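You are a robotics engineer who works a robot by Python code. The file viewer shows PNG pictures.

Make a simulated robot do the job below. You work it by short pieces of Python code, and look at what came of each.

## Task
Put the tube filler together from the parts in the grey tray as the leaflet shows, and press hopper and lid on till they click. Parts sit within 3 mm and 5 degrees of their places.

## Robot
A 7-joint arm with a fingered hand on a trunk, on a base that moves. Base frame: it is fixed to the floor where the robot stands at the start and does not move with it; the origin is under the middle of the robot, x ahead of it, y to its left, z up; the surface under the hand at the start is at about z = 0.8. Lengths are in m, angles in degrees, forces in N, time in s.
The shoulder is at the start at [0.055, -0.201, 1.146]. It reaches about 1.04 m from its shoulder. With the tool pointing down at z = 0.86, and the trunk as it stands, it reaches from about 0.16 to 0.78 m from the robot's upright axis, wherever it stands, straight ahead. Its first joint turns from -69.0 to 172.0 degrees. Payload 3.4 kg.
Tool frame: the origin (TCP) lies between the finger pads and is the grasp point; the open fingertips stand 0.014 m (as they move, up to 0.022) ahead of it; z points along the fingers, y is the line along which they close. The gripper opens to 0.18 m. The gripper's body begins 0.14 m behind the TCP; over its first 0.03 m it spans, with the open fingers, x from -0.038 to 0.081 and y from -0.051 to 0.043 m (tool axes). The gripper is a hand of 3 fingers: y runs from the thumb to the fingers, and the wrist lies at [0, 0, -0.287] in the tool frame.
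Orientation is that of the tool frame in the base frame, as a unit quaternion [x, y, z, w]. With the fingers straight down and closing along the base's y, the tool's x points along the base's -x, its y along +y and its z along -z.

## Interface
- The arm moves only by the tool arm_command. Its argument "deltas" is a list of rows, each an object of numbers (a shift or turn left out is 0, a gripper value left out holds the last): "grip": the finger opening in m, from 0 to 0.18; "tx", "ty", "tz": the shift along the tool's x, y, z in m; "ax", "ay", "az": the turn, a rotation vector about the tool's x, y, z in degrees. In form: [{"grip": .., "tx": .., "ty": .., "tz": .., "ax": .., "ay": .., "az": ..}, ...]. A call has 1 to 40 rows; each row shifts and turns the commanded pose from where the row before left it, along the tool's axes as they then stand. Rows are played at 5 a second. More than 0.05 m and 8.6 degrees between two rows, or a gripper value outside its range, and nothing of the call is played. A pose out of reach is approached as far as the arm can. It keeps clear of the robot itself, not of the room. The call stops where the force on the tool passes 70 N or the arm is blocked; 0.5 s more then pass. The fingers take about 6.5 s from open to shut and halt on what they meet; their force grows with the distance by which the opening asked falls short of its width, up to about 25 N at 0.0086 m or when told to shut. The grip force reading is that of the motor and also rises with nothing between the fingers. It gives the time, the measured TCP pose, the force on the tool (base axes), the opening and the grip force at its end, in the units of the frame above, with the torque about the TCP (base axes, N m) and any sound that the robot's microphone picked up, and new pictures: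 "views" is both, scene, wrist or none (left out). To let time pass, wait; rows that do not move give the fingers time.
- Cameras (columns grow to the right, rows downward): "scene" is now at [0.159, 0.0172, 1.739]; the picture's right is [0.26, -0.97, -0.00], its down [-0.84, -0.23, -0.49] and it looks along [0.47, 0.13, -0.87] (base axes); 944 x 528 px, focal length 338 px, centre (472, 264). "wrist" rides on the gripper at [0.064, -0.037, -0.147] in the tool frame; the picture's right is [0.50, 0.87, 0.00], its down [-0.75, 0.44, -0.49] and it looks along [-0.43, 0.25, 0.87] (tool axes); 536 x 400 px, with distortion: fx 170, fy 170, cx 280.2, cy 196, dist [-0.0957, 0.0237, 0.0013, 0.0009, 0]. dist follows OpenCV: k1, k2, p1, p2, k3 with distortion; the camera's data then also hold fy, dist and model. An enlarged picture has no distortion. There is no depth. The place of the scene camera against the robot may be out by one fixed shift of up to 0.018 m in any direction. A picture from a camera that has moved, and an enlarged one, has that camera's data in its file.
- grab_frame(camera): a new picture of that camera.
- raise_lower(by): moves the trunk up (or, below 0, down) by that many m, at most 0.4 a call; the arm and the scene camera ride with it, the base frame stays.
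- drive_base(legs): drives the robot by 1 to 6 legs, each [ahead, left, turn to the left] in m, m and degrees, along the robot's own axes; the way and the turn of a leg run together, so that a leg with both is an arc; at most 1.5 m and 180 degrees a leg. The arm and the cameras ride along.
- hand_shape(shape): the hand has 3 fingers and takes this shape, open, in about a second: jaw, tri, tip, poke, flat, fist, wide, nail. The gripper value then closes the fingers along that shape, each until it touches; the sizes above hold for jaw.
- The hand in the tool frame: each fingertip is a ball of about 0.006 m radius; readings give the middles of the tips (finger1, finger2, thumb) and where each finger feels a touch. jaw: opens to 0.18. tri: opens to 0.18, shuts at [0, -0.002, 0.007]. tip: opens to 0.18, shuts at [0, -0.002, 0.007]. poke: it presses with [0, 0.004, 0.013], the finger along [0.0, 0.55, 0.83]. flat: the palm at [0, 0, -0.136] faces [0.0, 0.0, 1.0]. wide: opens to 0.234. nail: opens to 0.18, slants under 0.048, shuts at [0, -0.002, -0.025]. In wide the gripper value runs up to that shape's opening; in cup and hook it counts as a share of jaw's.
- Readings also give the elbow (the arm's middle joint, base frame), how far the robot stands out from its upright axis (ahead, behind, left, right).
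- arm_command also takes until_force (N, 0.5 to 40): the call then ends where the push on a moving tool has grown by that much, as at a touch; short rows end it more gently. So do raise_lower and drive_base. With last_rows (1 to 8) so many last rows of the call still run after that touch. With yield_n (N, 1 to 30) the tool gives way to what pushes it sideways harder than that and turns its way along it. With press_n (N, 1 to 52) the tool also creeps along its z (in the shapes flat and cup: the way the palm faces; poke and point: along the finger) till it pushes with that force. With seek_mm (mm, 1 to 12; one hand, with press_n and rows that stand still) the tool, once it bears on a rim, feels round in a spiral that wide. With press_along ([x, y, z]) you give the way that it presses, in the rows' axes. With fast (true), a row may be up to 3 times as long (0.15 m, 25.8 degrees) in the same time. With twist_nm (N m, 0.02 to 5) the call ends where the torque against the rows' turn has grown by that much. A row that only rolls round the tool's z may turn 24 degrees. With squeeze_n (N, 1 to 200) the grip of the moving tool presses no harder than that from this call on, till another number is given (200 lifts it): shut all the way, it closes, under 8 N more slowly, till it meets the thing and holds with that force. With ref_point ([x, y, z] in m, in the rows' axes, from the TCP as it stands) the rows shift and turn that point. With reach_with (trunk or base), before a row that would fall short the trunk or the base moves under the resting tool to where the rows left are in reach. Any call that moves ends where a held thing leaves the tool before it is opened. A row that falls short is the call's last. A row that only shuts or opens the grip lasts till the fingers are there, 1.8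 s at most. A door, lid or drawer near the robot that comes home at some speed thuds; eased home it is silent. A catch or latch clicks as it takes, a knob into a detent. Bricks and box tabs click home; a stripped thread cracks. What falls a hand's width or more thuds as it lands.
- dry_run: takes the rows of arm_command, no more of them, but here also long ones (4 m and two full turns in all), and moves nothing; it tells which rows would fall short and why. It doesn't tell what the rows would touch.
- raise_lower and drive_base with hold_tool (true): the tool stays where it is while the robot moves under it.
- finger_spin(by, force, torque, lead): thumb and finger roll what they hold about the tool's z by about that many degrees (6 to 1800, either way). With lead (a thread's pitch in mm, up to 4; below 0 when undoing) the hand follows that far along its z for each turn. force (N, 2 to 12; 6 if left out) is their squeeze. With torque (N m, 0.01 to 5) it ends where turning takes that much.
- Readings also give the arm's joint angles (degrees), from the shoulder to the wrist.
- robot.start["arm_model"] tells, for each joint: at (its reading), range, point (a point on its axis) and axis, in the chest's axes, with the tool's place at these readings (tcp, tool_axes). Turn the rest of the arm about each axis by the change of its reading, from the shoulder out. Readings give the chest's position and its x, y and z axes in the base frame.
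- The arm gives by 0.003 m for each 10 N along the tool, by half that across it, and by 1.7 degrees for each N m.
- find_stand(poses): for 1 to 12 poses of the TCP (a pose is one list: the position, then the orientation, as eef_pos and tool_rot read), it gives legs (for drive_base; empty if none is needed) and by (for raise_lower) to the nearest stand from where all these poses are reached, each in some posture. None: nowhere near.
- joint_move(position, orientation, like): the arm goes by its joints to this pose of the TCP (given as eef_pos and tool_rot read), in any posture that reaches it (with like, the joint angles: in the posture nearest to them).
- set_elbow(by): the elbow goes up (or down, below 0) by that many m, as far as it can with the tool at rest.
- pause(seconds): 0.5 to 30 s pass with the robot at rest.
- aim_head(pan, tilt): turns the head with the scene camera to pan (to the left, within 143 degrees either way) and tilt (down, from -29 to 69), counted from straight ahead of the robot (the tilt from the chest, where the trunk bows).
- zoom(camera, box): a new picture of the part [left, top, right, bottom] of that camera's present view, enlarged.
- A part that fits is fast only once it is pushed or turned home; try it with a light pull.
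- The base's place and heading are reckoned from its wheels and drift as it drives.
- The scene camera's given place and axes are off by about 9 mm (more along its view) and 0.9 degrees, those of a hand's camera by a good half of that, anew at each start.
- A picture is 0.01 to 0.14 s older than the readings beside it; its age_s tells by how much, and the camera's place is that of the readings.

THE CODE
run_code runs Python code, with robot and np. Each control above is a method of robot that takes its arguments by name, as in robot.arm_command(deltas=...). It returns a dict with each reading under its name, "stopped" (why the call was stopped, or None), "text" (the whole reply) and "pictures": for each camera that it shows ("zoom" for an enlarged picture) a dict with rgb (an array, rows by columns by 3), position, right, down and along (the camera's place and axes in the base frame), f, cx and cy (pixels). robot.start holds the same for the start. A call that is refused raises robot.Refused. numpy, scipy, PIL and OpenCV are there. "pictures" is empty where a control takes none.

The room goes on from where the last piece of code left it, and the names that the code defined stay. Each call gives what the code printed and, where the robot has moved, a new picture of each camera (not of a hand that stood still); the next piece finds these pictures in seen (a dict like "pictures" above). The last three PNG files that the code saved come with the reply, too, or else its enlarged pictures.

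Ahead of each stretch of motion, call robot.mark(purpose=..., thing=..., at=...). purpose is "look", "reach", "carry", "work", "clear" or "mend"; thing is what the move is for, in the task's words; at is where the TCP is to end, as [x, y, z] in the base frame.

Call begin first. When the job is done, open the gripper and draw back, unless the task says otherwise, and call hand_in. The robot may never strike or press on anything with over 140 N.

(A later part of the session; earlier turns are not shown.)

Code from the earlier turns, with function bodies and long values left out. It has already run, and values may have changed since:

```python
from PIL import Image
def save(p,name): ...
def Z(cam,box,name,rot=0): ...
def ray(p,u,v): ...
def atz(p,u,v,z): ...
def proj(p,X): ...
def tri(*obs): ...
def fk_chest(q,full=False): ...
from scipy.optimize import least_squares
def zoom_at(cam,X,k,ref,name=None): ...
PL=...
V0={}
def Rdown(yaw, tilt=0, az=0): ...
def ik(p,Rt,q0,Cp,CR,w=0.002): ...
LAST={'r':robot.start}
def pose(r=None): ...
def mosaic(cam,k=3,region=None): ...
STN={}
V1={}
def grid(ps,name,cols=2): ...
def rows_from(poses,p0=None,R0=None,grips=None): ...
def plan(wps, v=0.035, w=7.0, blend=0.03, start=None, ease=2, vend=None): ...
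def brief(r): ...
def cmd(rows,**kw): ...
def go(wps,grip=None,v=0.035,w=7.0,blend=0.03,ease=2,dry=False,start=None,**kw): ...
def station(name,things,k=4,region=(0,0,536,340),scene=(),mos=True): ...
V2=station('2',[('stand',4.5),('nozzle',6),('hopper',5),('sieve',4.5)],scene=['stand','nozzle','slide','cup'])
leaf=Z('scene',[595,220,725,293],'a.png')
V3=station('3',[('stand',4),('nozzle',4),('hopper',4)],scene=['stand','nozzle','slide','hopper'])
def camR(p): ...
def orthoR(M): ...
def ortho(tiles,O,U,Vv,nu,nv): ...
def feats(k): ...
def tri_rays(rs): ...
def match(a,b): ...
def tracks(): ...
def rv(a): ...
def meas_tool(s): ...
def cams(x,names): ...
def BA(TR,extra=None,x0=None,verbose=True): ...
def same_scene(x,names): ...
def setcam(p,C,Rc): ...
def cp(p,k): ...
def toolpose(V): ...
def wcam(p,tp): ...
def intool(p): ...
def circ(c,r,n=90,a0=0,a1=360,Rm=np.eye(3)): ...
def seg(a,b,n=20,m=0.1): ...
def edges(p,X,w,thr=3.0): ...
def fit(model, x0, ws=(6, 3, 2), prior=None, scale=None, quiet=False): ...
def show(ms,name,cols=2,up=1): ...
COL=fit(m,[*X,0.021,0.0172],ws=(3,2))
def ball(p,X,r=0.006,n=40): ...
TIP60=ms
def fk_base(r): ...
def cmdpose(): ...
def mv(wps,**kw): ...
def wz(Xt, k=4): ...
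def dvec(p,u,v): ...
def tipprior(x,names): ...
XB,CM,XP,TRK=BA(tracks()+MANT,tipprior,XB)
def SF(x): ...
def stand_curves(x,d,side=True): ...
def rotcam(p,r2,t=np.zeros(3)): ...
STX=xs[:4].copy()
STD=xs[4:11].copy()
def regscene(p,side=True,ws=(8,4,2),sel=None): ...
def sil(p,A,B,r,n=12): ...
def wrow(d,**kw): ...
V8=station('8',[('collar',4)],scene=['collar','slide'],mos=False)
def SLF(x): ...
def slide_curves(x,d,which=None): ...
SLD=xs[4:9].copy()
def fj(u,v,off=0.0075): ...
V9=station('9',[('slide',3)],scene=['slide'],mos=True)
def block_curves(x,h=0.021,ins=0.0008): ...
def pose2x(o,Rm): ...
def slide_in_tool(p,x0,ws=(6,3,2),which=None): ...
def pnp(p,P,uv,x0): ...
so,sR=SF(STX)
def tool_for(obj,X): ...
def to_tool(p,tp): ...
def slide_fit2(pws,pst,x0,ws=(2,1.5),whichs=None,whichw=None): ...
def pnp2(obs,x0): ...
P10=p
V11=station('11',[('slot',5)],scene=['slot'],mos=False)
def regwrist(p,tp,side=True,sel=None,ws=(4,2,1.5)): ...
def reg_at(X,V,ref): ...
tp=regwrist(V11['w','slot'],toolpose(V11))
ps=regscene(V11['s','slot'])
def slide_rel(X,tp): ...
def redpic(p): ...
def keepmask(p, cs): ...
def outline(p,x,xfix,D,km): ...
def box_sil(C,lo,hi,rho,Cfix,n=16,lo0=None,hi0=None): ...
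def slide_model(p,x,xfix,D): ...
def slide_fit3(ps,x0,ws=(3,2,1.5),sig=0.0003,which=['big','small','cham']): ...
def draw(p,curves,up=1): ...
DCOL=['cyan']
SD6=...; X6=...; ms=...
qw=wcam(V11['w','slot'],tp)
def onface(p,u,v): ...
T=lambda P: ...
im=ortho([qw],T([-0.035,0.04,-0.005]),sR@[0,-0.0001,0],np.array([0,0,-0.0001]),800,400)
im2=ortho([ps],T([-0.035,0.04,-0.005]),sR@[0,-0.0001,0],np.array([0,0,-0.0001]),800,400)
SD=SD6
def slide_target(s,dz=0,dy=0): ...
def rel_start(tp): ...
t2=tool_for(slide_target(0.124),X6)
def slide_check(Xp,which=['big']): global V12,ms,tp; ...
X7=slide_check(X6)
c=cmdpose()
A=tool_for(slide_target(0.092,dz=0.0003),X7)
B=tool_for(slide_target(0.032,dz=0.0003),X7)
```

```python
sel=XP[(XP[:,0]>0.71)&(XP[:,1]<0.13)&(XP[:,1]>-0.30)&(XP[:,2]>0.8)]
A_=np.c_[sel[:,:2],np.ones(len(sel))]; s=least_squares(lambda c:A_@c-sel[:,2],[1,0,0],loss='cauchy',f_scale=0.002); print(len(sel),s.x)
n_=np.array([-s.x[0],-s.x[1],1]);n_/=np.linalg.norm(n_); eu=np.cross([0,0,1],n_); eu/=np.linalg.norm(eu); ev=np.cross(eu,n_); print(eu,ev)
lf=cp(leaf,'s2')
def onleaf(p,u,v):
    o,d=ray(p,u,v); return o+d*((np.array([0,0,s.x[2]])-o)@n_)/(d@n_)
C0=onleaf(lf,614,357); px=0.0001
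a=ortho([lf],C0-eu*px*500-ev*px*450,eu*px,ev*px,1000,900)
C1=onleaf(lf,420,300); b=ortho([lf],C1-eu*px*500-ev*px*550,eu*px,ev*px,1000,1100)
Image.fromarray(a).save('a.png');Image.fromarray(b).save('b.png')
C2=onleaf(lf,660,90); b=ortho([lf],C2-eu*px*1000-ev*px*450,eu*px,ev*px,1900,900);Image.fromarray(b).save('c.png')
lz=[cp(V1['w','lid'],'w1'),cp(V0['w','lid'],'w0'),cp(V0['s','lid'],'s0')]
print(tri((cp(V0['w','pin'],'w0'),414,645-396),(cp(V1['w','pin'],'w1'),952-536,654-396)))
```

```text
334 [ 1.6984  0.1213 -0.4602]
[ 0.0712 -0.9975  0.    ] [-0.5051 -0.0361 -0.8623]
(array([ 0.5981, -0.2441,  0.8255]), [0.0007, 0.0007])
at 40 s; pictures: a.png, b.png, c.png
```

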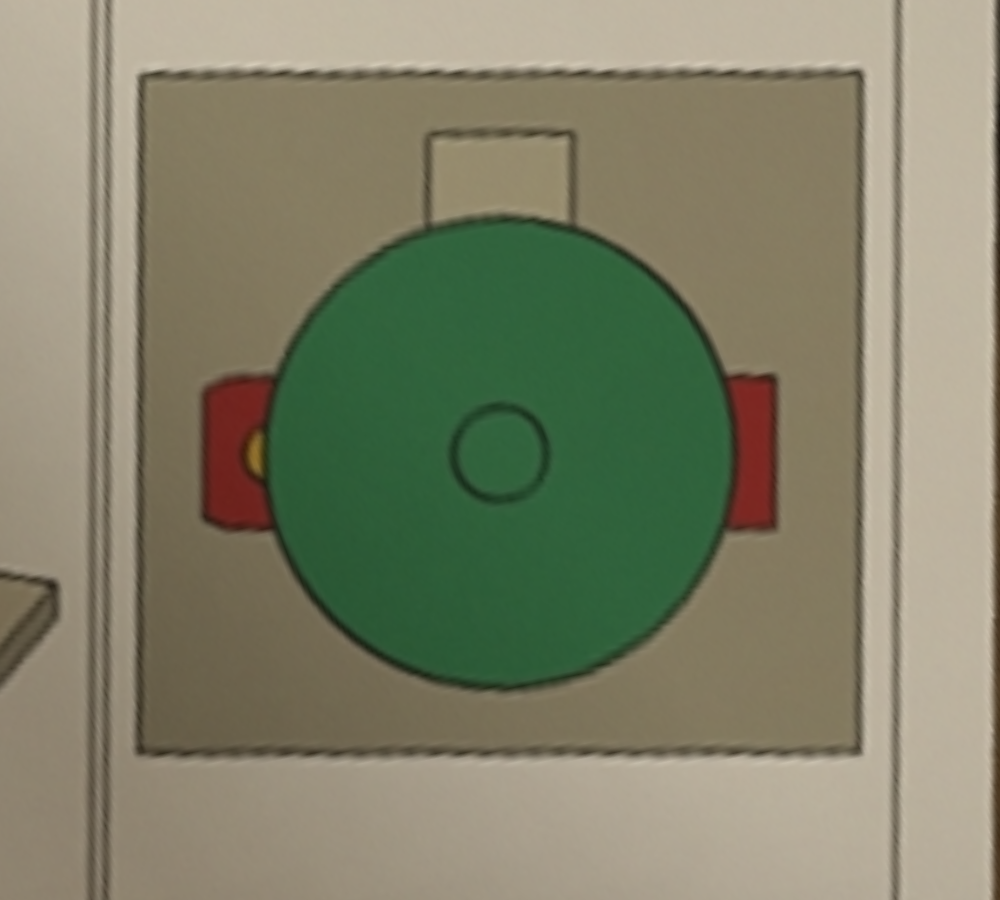

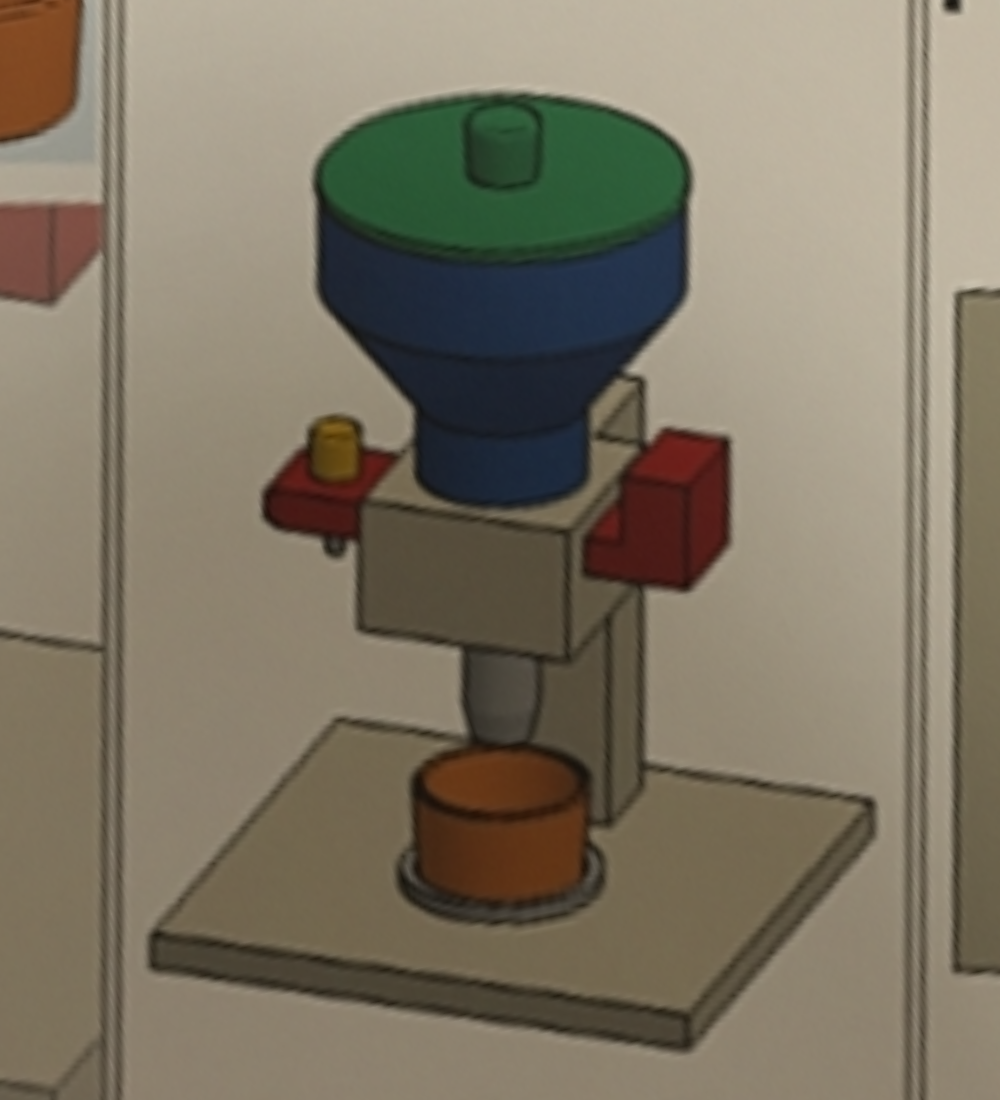

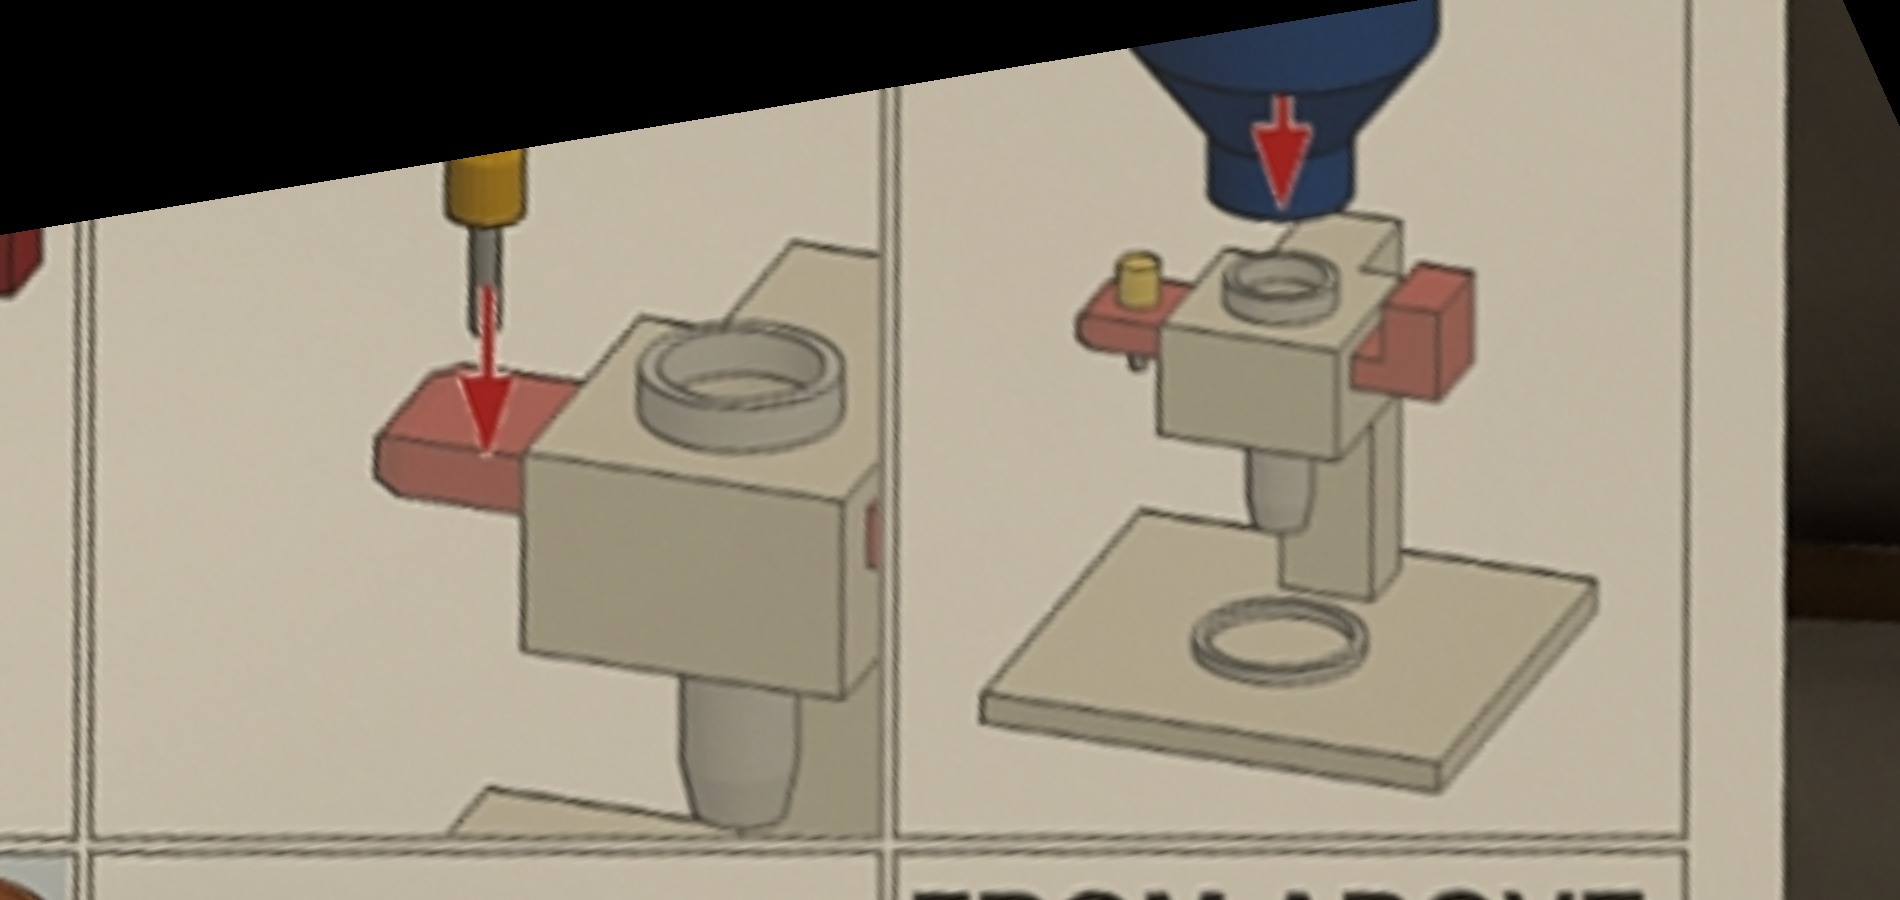

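```python
robot.mark(purpose='work',thing='red slide',at=list(so+sR@[-0.056,-0.013,0.008]))
r=cmd([dict(grip=0.037)])
c=cmdpose(); t1=np.array(r['fingertips'][0]); b0=sR.T@(c[0]+c[1]@t1-so); print('rear ball',b0*1e3)
Yp=Rdown(np.degrees(STX[3]),12,np.degrees(STX[3]))
def ballpose(x): return so+sR@[x,-0.002,-0.0035]-Yp@t1,Yp
r=go([ballpose(b0[0]+0.005),ballpose(-0.057-0.0145-0.007)],start=c,v=0.004,w=3,blend=0.003,ease=1,until_force=4)
V13=station('13',[('slot',4)],scene=['slot'],mos=False)
tp=regwrist(V13['w','slot'],toolpose(V13),side=False); ps=regscene(V13['s','slot'],side=False); pw=wcam(V13['w','slot'],tp)
def slide_s(pcs,s0,ws=(8,4,2)):
    X=lambda s:np.r_[so+sR@[-s[0],s[1],-0.019],STX[3],0,0]
    for z in pcs: edges(z,circ(so,0.02),2)
    kms=[keepmask(z,slide_model(z,X([s0,0]),X([s0,0]),SD)) for z in pcs]
    m=lambda s:[(z,c) for z,k in zip(pcs,kms) for c in outline(z,X(s),X([s0,0]),SD,k)+slide_curves(X(s),SLD,['small','cham'])]
    s=fit(m,[s0,0],ws=ws,quiet=True); print('slide s,dy',s*1e3); return s,m(s)
s,ms=slide_s([pw,ps],0.0145); show(ms,'a.png')
```

```text
stopped: None | t 41.0 pos [0.4783, 0.3371, 0.9634] q [-0.371, 0.928, 0.032, 0.002] F [-0.2, 0.5, -0.3] M [0.01, 0.0, 0.03] gap 0.0381 ff 0.1
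  tips [[0.0214, 0.0127, 0.0065], [-0.0216, 0.013, 0.0058], [0.0001, -0.0237, 0.007]] j [112.2, 13.0, -88.4, 109.7, 106.2, -86.2, -36.7]
  > mean force: [-0.04, -0.05, -0.18]
  > joints allow a turn about the tool's z of: [250.0, -130.0]
rear ball [-100.7073   -1.6044   -6.9353]
stopped: None | t 43.2 pos [0.4921, 0.3498, 0.9717] q [-0.38, 0.919, 0.042, 0.096] F [-0.1, 0.2, -0.3] M [-0.02, 0.0, -0.01] gap 0.0386 ff 0.1
  tips [[0.0219, 0.0131, 0.0072], [-0.0215, 0.0125, 0.0069], [0.0001, -0.0237, 0.007]] j [113.6, 15.2, -90.0, 116.7, 96.1, -80.2, -32.7]
  > joints allow a turn about the tool's z of: [240.0, -140.0]
  err mm [-1.2 -1.1  1.3] deg [0.19 0.15 0.13]
wrist reg [-0.9219 -0.115   0.217  -0.7603  0.0371  1.1561]
scene rot [ 1.0544 -0.0942]
slide s,dy [16.2709 -0.0148]
a.png cell 944 528
at 43 s; pictures: scene, wrist, a.png
```

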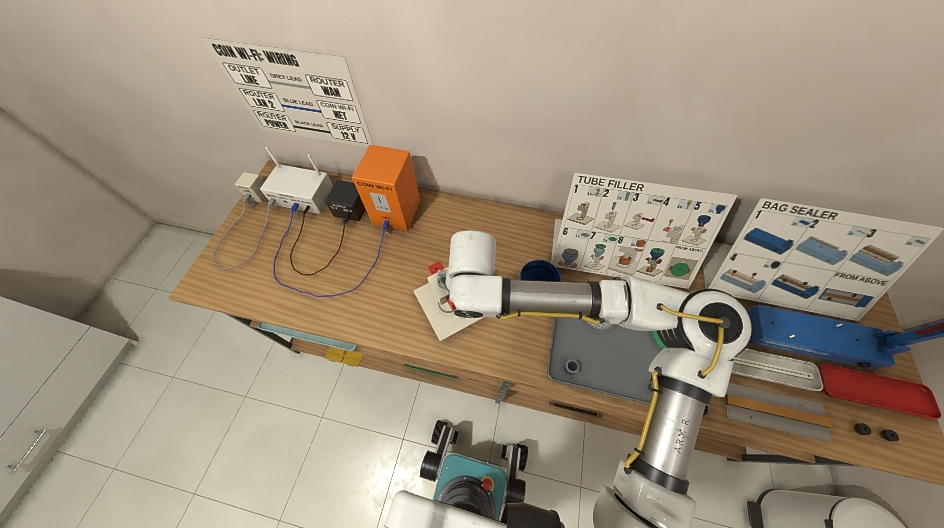

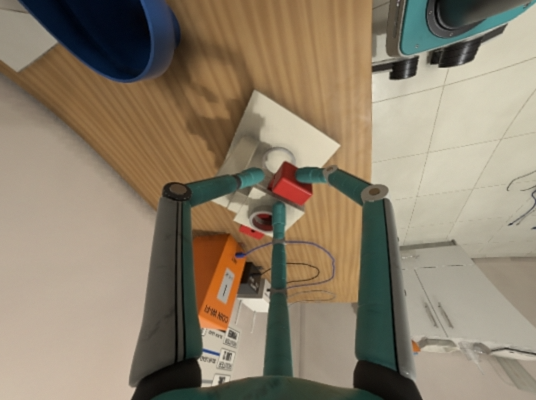

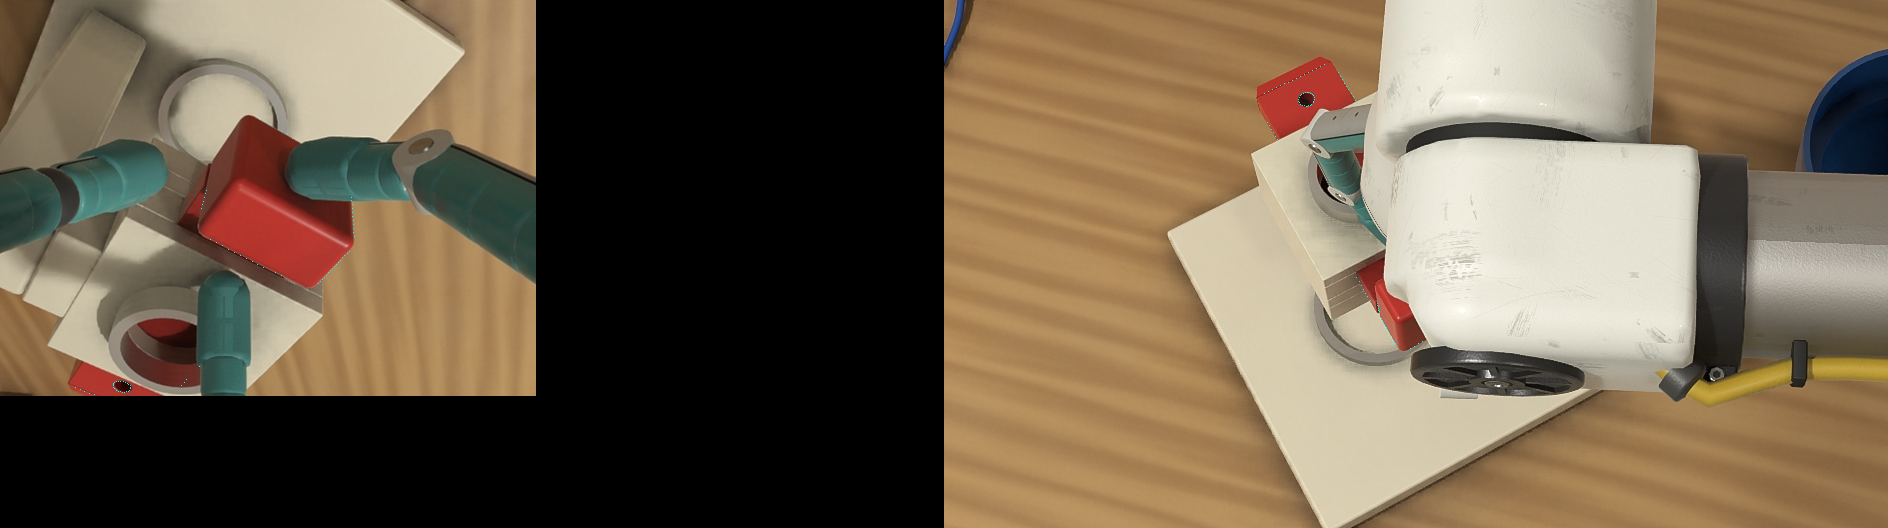

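```python
old=LAST['cmd']
r=mv([(old[0]+sR@[0.004,0,0],old[1])],v=0.002,ease=0,until_force=4)
V13=station('13',[('slot',4)],scene=['slot'],mos=False)
tp=regwrist(V13['w','slot'],toolpose(V13),side=False); ps=regscene(V13['s','slot'],side=False); pw=wcam(V13['w','slot'],tp)
s,ms=slide_s([pw,ps],0.012)
def tile(k,X):
    best=None
    for t in STN[k]['tiles']:
        u,v=proj(t,np.array(X))[0]; H,Wd=t['rgb'].shape[:2]; m=min(u,Wd-u,v,H-v)
        if best is None or m>best[0]: best=(m,t)
    return best[1]
pn=[cp(V0['w','pin'],'w0'),cp(V1['w','pin'],'w1'),cp(tile('s3',[0.62,-0.345,0.805]),'s3'),cp(V0['s','pin'],'s0')]
print('head',tri((pn[0],261,597-396),(pn[1],777-536,598-396)),'tip',tri((pn[0],255,644-396),(pn[1],782-536,658-396)))
O2=np.array([0.69,-0.28,0.805])
grid([ortho([z],O2,np.array([0,-0.0002,0]),np.array([-0.0002,0,0]),600,700) for z in pn[:3]],'a.png',3)
```

```text
stopped: None | t 44.3 pos [0.4959, 0.3542, 0.9712] q [-0.38, 0.919, 0.042, 0.096] F [0.5, -0.1, -0.3] M [-0.01, -0.03, 0.01] gap 0.0386 ff 0.1
  tips [[0.0219, 0.0131, 0.0072], [-0.0215, 0.0125, 0.0069], [0.0001, -0.0237, 0.007]] j [113.4, 14.8, -90.1, 115.9, 95.9, -80.1, -33.1]
  > joints allow a turn about the tool's z of: [250.0, -130.0]
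  err mm [-0.2  0.5  0.8] deg [0.19 0.15 0.13]
wrist reg [-1.133  -1.1178 -0.673  -0.6447  0.1496  0.2353]
scene rot [ 1.1016 -0.1729]
slide s,dy [11.8897 -0.6142]
head (array([ 0.6269, -0.3448,  0.805 ]), [0.0001, 0.0001]) tip (array([ 0.661 , -0.3444,  0.8054]), [0.0, 0.0])
a.png cell 600 700
at 44 s; pictures: scene, wrist, a.png
```

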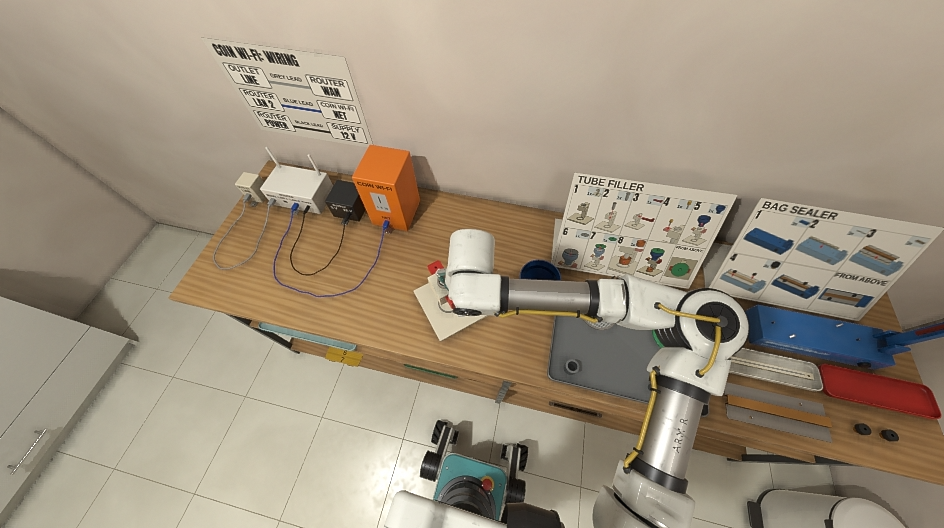

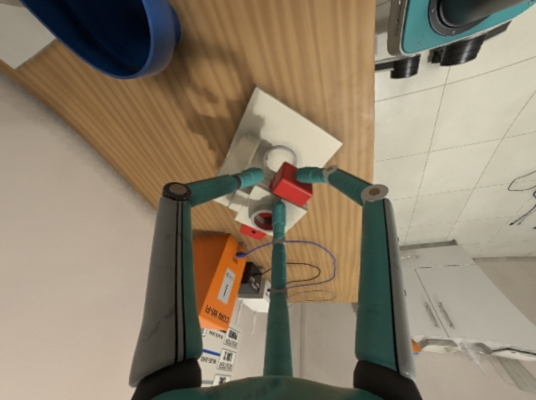

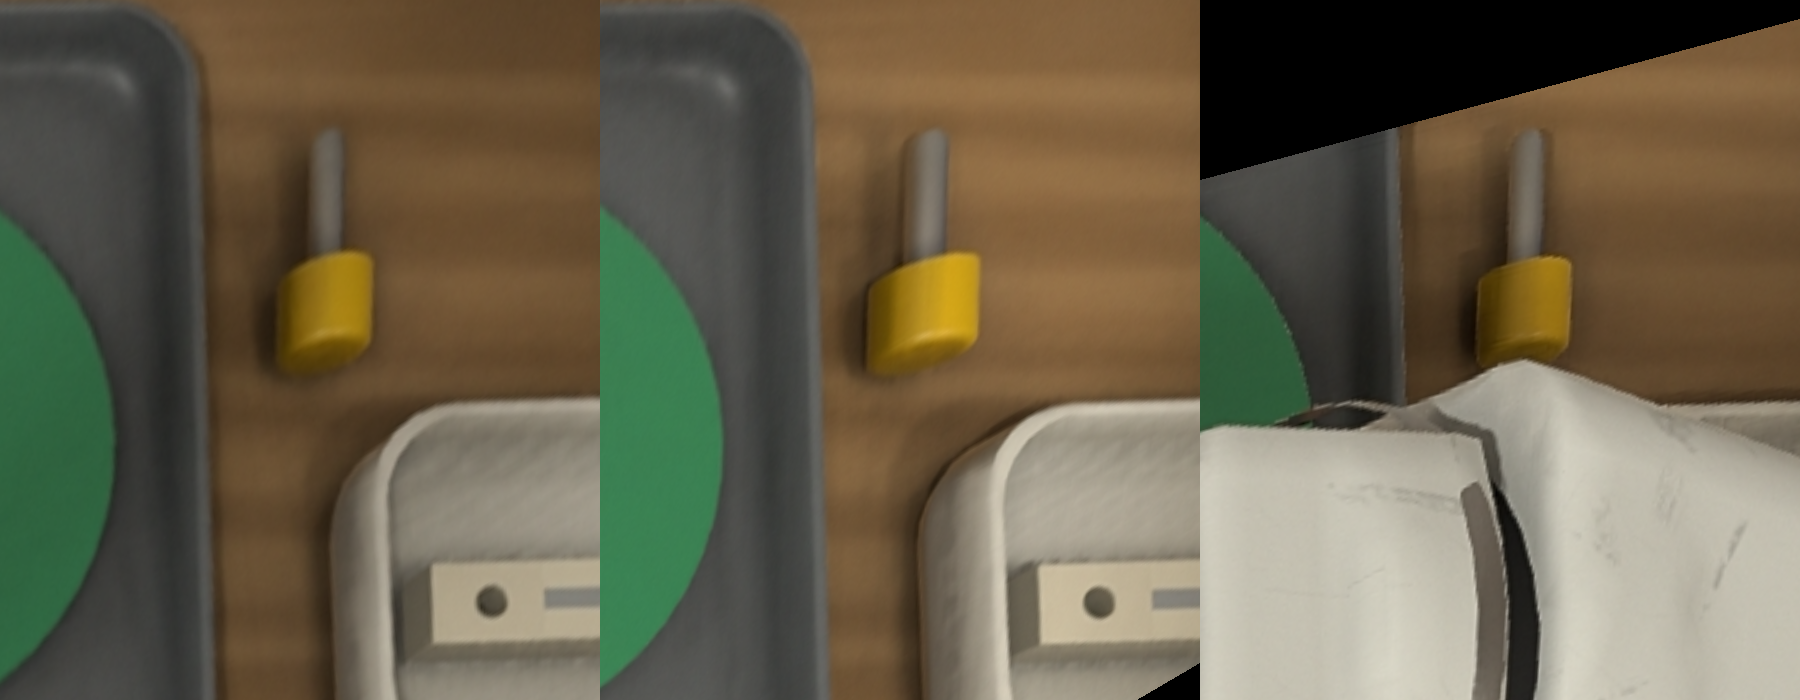

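```python
FG=np.array([0.0,0.026,0.044,0.060,0.118,0.18]); FM=np.array([(50,-66),(58.3,-67.6),(63.7,-69.5),(68.1,-72),(76,-76),(76,-76)])/1e3; FD=np.array([(30,-21),(43.7,-21),(53.5,-21.5),(60.3,-23.3),(78.4,-28.7),(90.8,-31.7)])/1e3
FAZ=np.radians([30,150,270])
def finger_pts(gap,i):
    e=np.array([np.cos(FAZ[i]),np.sin(FAZ[i]),0]); ip=lambda A:[np.interp(gap,FG,A[:,k]) for k in (0,1)]
    return np.array([e*a+[0,0,b] for a,b in [(gap/2+0.0063,0.007),ip(FD),ip(FM),(0.03,-0.15)]])
XB0=XB.copy(); ims=[]
for dz in (0.002,-0.001):
    XB[2]=dz
    for i,((p_,_),t) in enumerate(zip(TIP60,V3['r']['fingertips'])):
        z=intool(p_); F=finger_pts(0.0606,i); F[0]=t
        ims.append(draw(z,[ball(z,t,0.006,80),ball(z,F[0]*0.6+F[1]*0.4,0.0075,60),ball(z,F[1],0.008,60)]))
XB[:]=XB0
grid(ims,'a.png',3)
tp8=toolpose(V8); z=regscene(V8['s','collar']); cs=[]
for i,t in enumerate(V8['r']['fingertips']):
    F=finger_pts(0.043,i); F[0]=t; F=tp8[0]+F@tp8[1].T-[0,0,0.003]
    cs+=[ball(z,F[0],0.006),ball(z,F[0]*.6+F[1]*.4,0.0075),ball(z,F[1],0.008),ball(z,F[2],0.009)]
draw(z,cs,3).crop((700,500,1900,1300)).save('b.png')
```

```text
a.png cell 536 396
scene rot [-0.188  -2.6579]
at 44 s; pictures: a.png, b.png
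```

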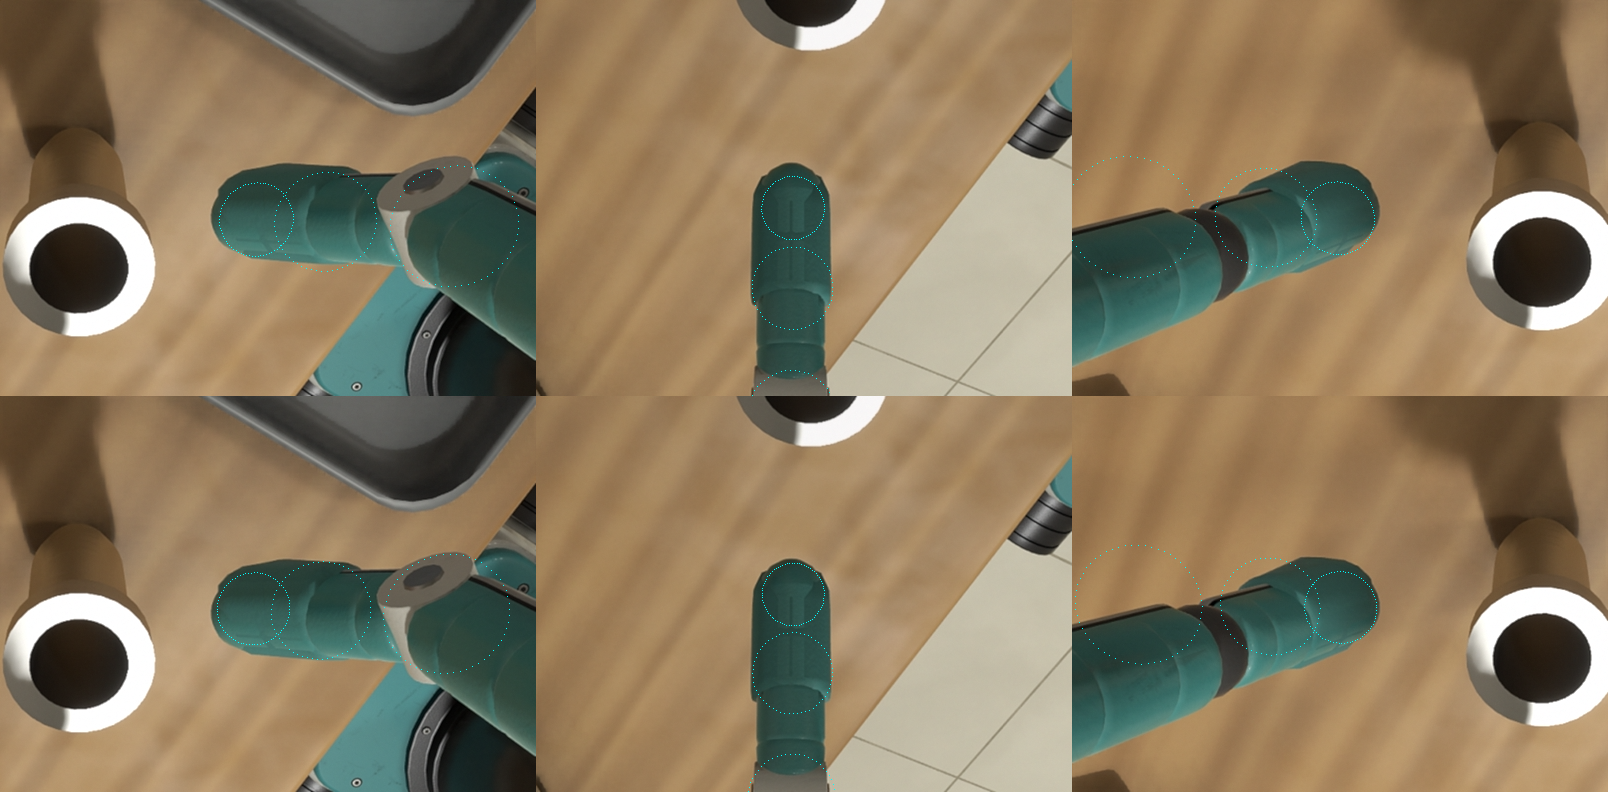

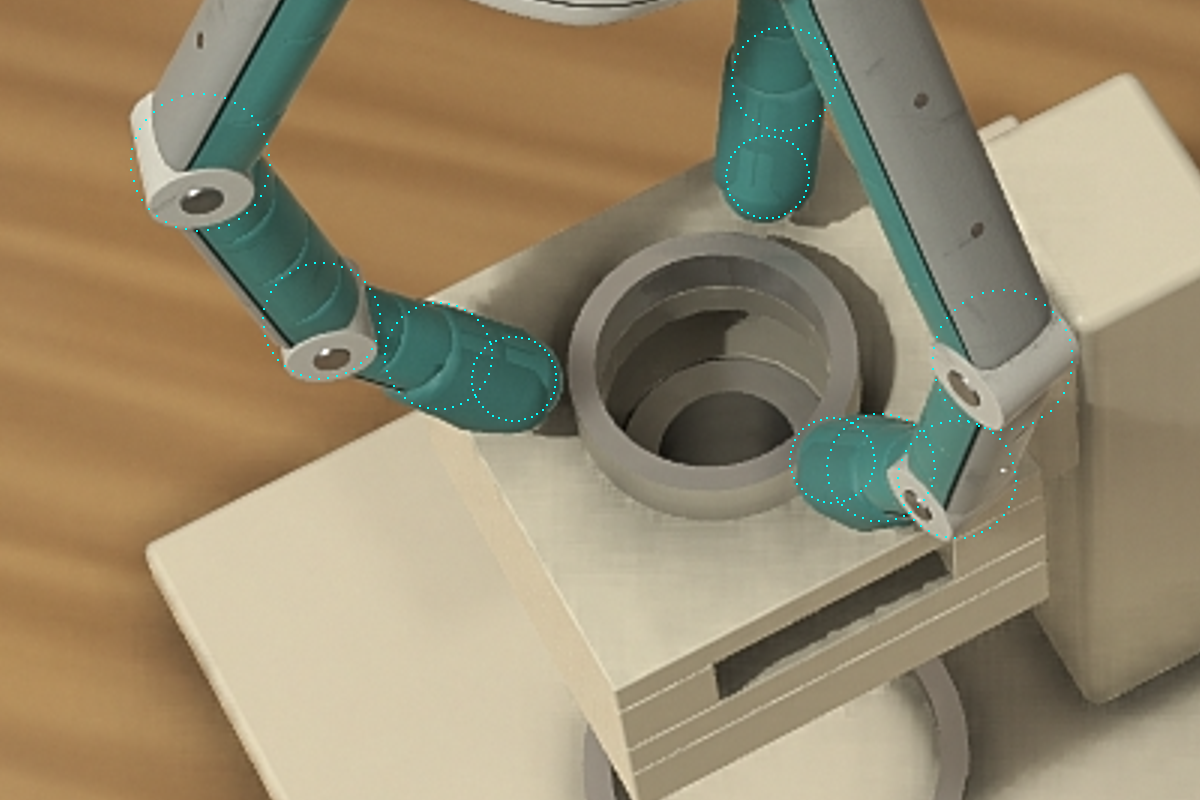

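```python
XB[2]-=0.003; XB[8]+=0.003
for k in CM: CM[k]=(CM[k][0]+[0,0,0.003],CM[k][1])
STX[2]+=0.003; so,sR=SF(STX); COL[2]+=0.003
def inplane(p,u,v,i,off=0):
    o,d=ray(p,u,v); n=np.array([-np.sin(FAZ[i]),np.cos(FAZ[i]),0]); n*=np.sign(n@o); X=o+d*(off-o@n)/(d@n); return round(float(np.hypot(*X[:2])*1e3),1),round(float(X[2]*1e3),1)
z=intool(P10); print('gap20 thumb ring',inplane(z,480/2,212/2,2),'mid',inplane(z,142/2,235/2,2,0.009),'finger1 dist',inplane(z,873/2,124/2,0,0.0075))
z=intool(V9['w','slide']); print('gap43 thumb ring',inplane(z,362/2,275/2,2),'mid',inplane(z,10/2,322/2,2,0.009),'finger1 dist',inplane(z,922/2,208/2,0,0.0075))
z=intool(TIP60[2][0]); print('gap60 thumb ring',inplane(z,1215-1072,253,2))
DCOL[0]='red'
hz=[cp(V0['w','hopper'],'w0'),cp(V1['w','hopper'],'w1'),cp(V2['w','hopper'],'w2'),cp(V3['w','hopper'],'w3')]
X,e=tri((hz[0],264,607-396),(hz[1],793-536,607-396)); print(X,e)
m=lambda x:[(p,circ(x[:3],x[k],200)) for p in hz for k in (3,4)]
HOP=fit(lambda x:[(p,circ(x[:3],x[3],200)) for p in hz[:2]],[*X,0.055],ws=(6,4,2)); print(HOP)
HOP=fit(m,[*HOP[:3],HOP[3]+0.0015,HOP[3]-0.0015],ws=(4,3,2)); print('hopper',HOP); ms=m(HOP)
cz=[cp(V0['w','cup'],'w0'),cp(V1['w','cup'],'w1'),cp(V2['s','cup'],'s2'),cp(V0['s','cup'],'s0')]
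X,e=tri((cz[0],262,190),(cz[1],767-536,178),(cz[2],444,783-528)); print(X,e)
m=lambda x:[(p,circ(x[:3],x[k],100)) for p in cz for k in (3,4)]
CUP=fit(m,[*X,0.029,0.026],ws=(4,3,2)); print('cup',CUP); ms+=m(CUP)[:6]+[(p,circ([CUP[0],CUP[1],0.8025],0.026)) for p in cz[:3]]
show([x for x in ms if x[0]['rgb'].shape[1]<900],'a.png',3); show([x for x in ms if x[0]['rgb'].shape[1]>900],'b.png',1)
```

```text
gap20 thumb ring (28.3, -23.1) mid (59.0, -71.7) finger1 dist (42.6, -20.9)
gap43 thumb ring (42.9, -23.1) mid (66.5, -74.8) finger1 dist (52.4, -24.3)
gap60 thumb ring (49.2, -25.1)
[0.6311 0.1588 0.8981] [0.0002, 0.0002]
   med px [0.5, 0.6]
[0.6347 0.159  0.898  0.0564]
   med px [0.5, 0.4, 0.6, 0.5, 1.0, 1.1, 1.1, 1.1]
hopper [0.6353 0.1592 0.8975 0.0564 0.0564]
[ 0.4715 -0.2801  0.8375] [0.0002, 0.0001, 0.0003]
   med px [0.2, 0.2, 0.3, 0.3, 0.0, 0.0, 0.3, 0.3]
cup [ 0.4724 -0.2799  0.8372  0.028   0.0249]
a.png cell 536 396
b.png cell 944 528
at 44 s; pictures: a.png, b.png
```

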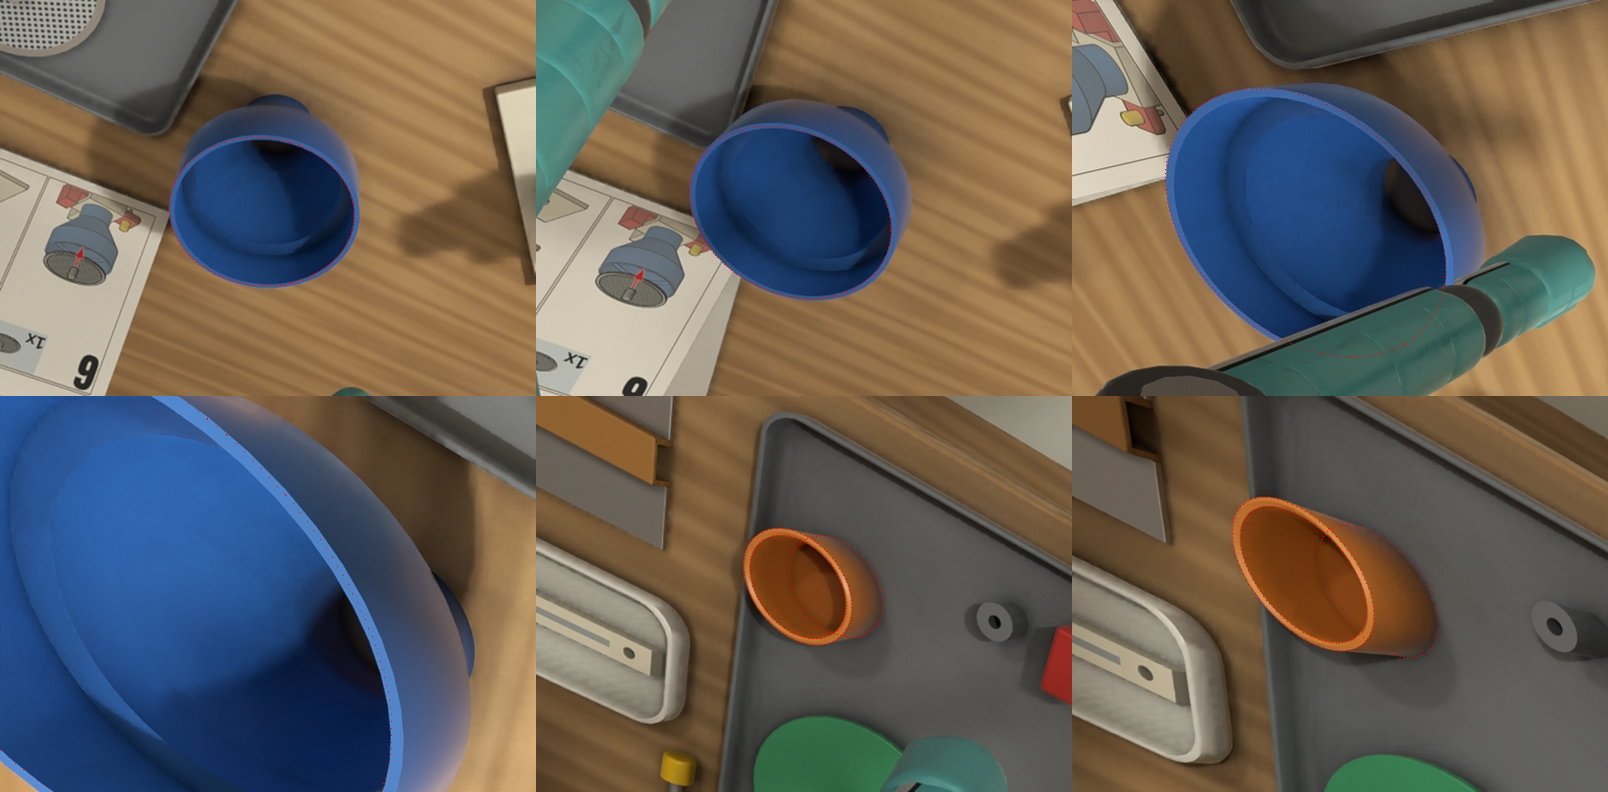

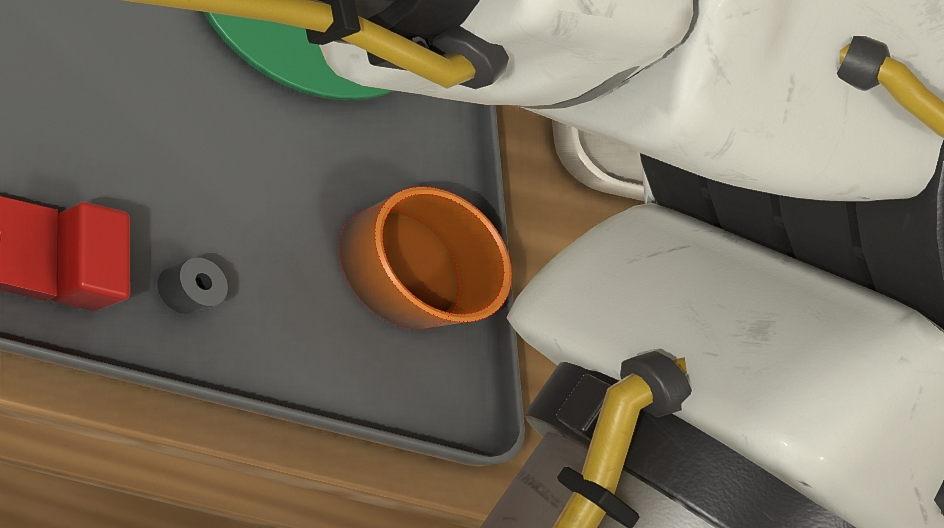

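```python
PINH=np.array([0.618,-0.3448,0.808])
Yg=Rdown(-150,30,0)
pre=PINH+[0.016,0,0.012]-Yg[:,2]*0.04
Cp=np.array(r['chest position']); CR=np.array(r['chest axes']).T; qn=np.array(r['joint angles'])
print(ik(pre,Yg,np.array([80,60,-80,80,80,-60,70.]),Cp,CR))
for azi in (117,125,135):
  for inc in (33,42):
    print(azi,inc,ik(so+sR@[0.056,0,0.02],Rdown(-150+azi,90-inc,azi),np.array([90,30,-80,70,80,-60,0.]),Cp,CR))
c=cmdpose()
wps=[(c[0]+sR@[-0.004,0,0.03],c[1]),([0.52,0.08,1.02],Rdown(-50,10,0)),(pre+[-0.02,0.03,0.05],Rdown(-140,28,0)),(pre,Yg)]
go(wps,start=c,v=0.04,w=8.3,dry=True)
```

```text
(array([ 79.3463,  87.7098, -80.077 , 106.9672,  75.3712, -54.899 ,  83.7831]), np.float64(0.0007020321006993541))
117 33 (array([ 84.5732,  12.5497, -64.0722,  78.9167, 118.9685, -75.3464,   5.8928]), np.float64(0.00035759631375234296))
117 42 (array([ 89.4889,  11.1042, -67.8571,  79.9698, 115.2247, -77.1427,  10.6528]), np.float64(0.00032366309947291186))
125 33 (array([ 85.5669,   6.6417, -61.7048,  67.7187, 120.6982, -85.4573,  -2.9382]), np.float64(0.0007071021033513348))
125 42 (array([ 89.8742,   5.9847, -65.6456,  70.225 , 117.0963, -85.7014,   1.1127]), np.float64(0.0006181713652109482))
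135 33 (array([ 87.9662,  -2.7071, -58.0348,  50.2548, 119.3378, -98.9791, -14.4317]), np.float64(0.0016948187809384607))
135 42 (array([ 91.173 ,  -1.8574, -62.6434,  55.772 , 116.7373, -97.0333, -10.8427]), np.float64(0.0013262819130574614))
27 every row is in reach
fingertips at the last pose, as now bent (base frame): [[0.639, -0.345, 0.861], [0.605, -0.366, 0.842], [0.606, -0.324, 0.843]]
at 44 s; pictures: scene, wrist
```

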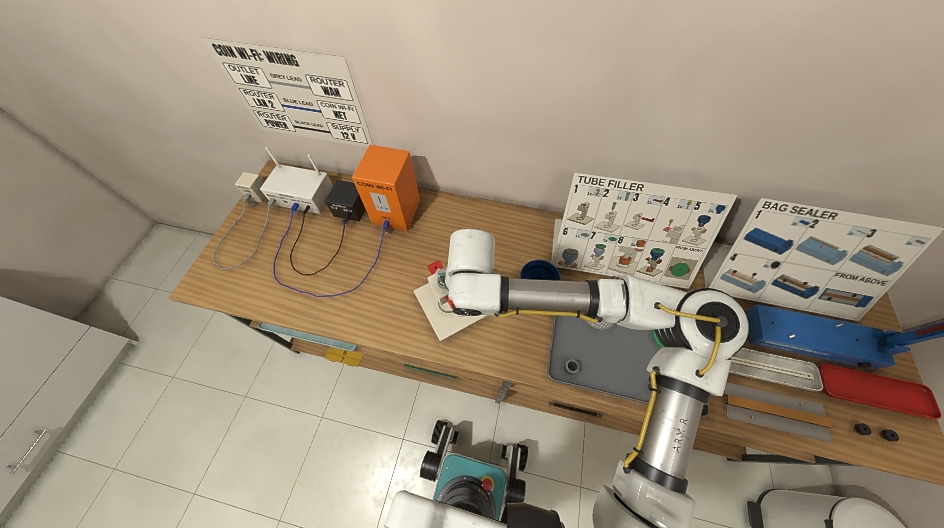

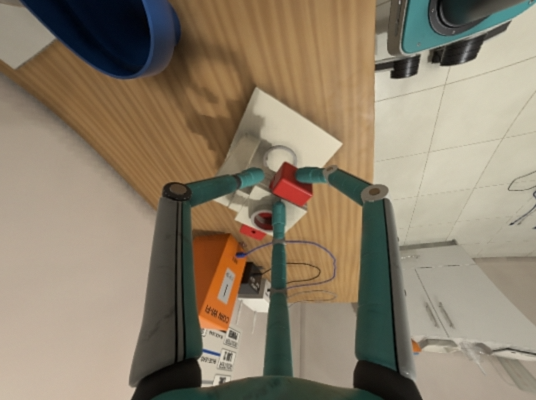

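```python
robot.mark(purpose='reach',thing='pin',at=[0.634,-0.348,0.818])
wps[0]=(c[0]+sR@[-0.005,0,0.045],c[1])
r=go(wps,start=c,v=0.04,w=8.3,grip=0.028)
PL['pin']=PINH+[0.012,0,0]
V14=station('14',[('pin',3)],scene=['pin','slot'],mos=True)
tp=toolpose(V14); pw=wcam(V14['w','pin'],tp)
def pin_curves(p,h,ax,D=(0.008,0.018,0.003,0.046)):
    h=np.array(h);ax=np.array(ax)/np.linalg.norm(ax); b=np.cross(ax,[0.1,0.2,1]); b/=np.linalg.norm(b); Rm=np.stack([b,np.cross(ax,b),ax],1)
    return sil(p,h+ax*0.002,h+ax*(D[1]-0.002),D[0])+sil(p,h+ax*(D[1]+0.008),h+ax*(D[3]-0.003),D[2])+[circ(h+ax*0.0005,D[0]-0.0005,50,Rm=Rm),circ(h+ax*(D[1]-0.0005),D[0]-0.0005,50,Rm=Rm),circ(h+ax*D[3],0.002,16,Rm=Rm)]
show([(pw,c) for c in pin_curves(pw,PINH,[1,0,0])+[seg([0.58,-0.3180,0.8146],[0.67,-0.3162,0.8146],60)]],'a.png',1,2)
ps=regscene(V14['s','slot'],side=False); s,ms=slide_s([ps],0.012); show(ms,'b.png',1)
```

```text
stopped: None | t 50.3 pos [0.6127, -0.3452, 0.8556] q [0.934, 0.249, 0.247, 0.067] F [0.4, -0.3, 0.0] M [-0.01, 0.04, -0.01] gap 0.0276 ff 0.1
  tips [[0.0168, 0.0096, 0.0072], [-0.0187, 0.0097, 0.0069], [0.0, -0.0208, 0.0068]] j [101.5, 88.0, -102.5, 108.3, 75.1, -55.0, 85.2]
  > joints allow a turn about the tool's z of: [80.0, -250.0]
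  err mm [-1.3 -0.4  1. ] deg [-0.05  0.34 -0.16]
a.png cell 1072 792
scene rot [-0.9964  3.0014]
slide s,dy [11.7137 -0.4495]
b.png cell 944 528
at 50 s; pictures: scene, wrist, a.png, b.png
```

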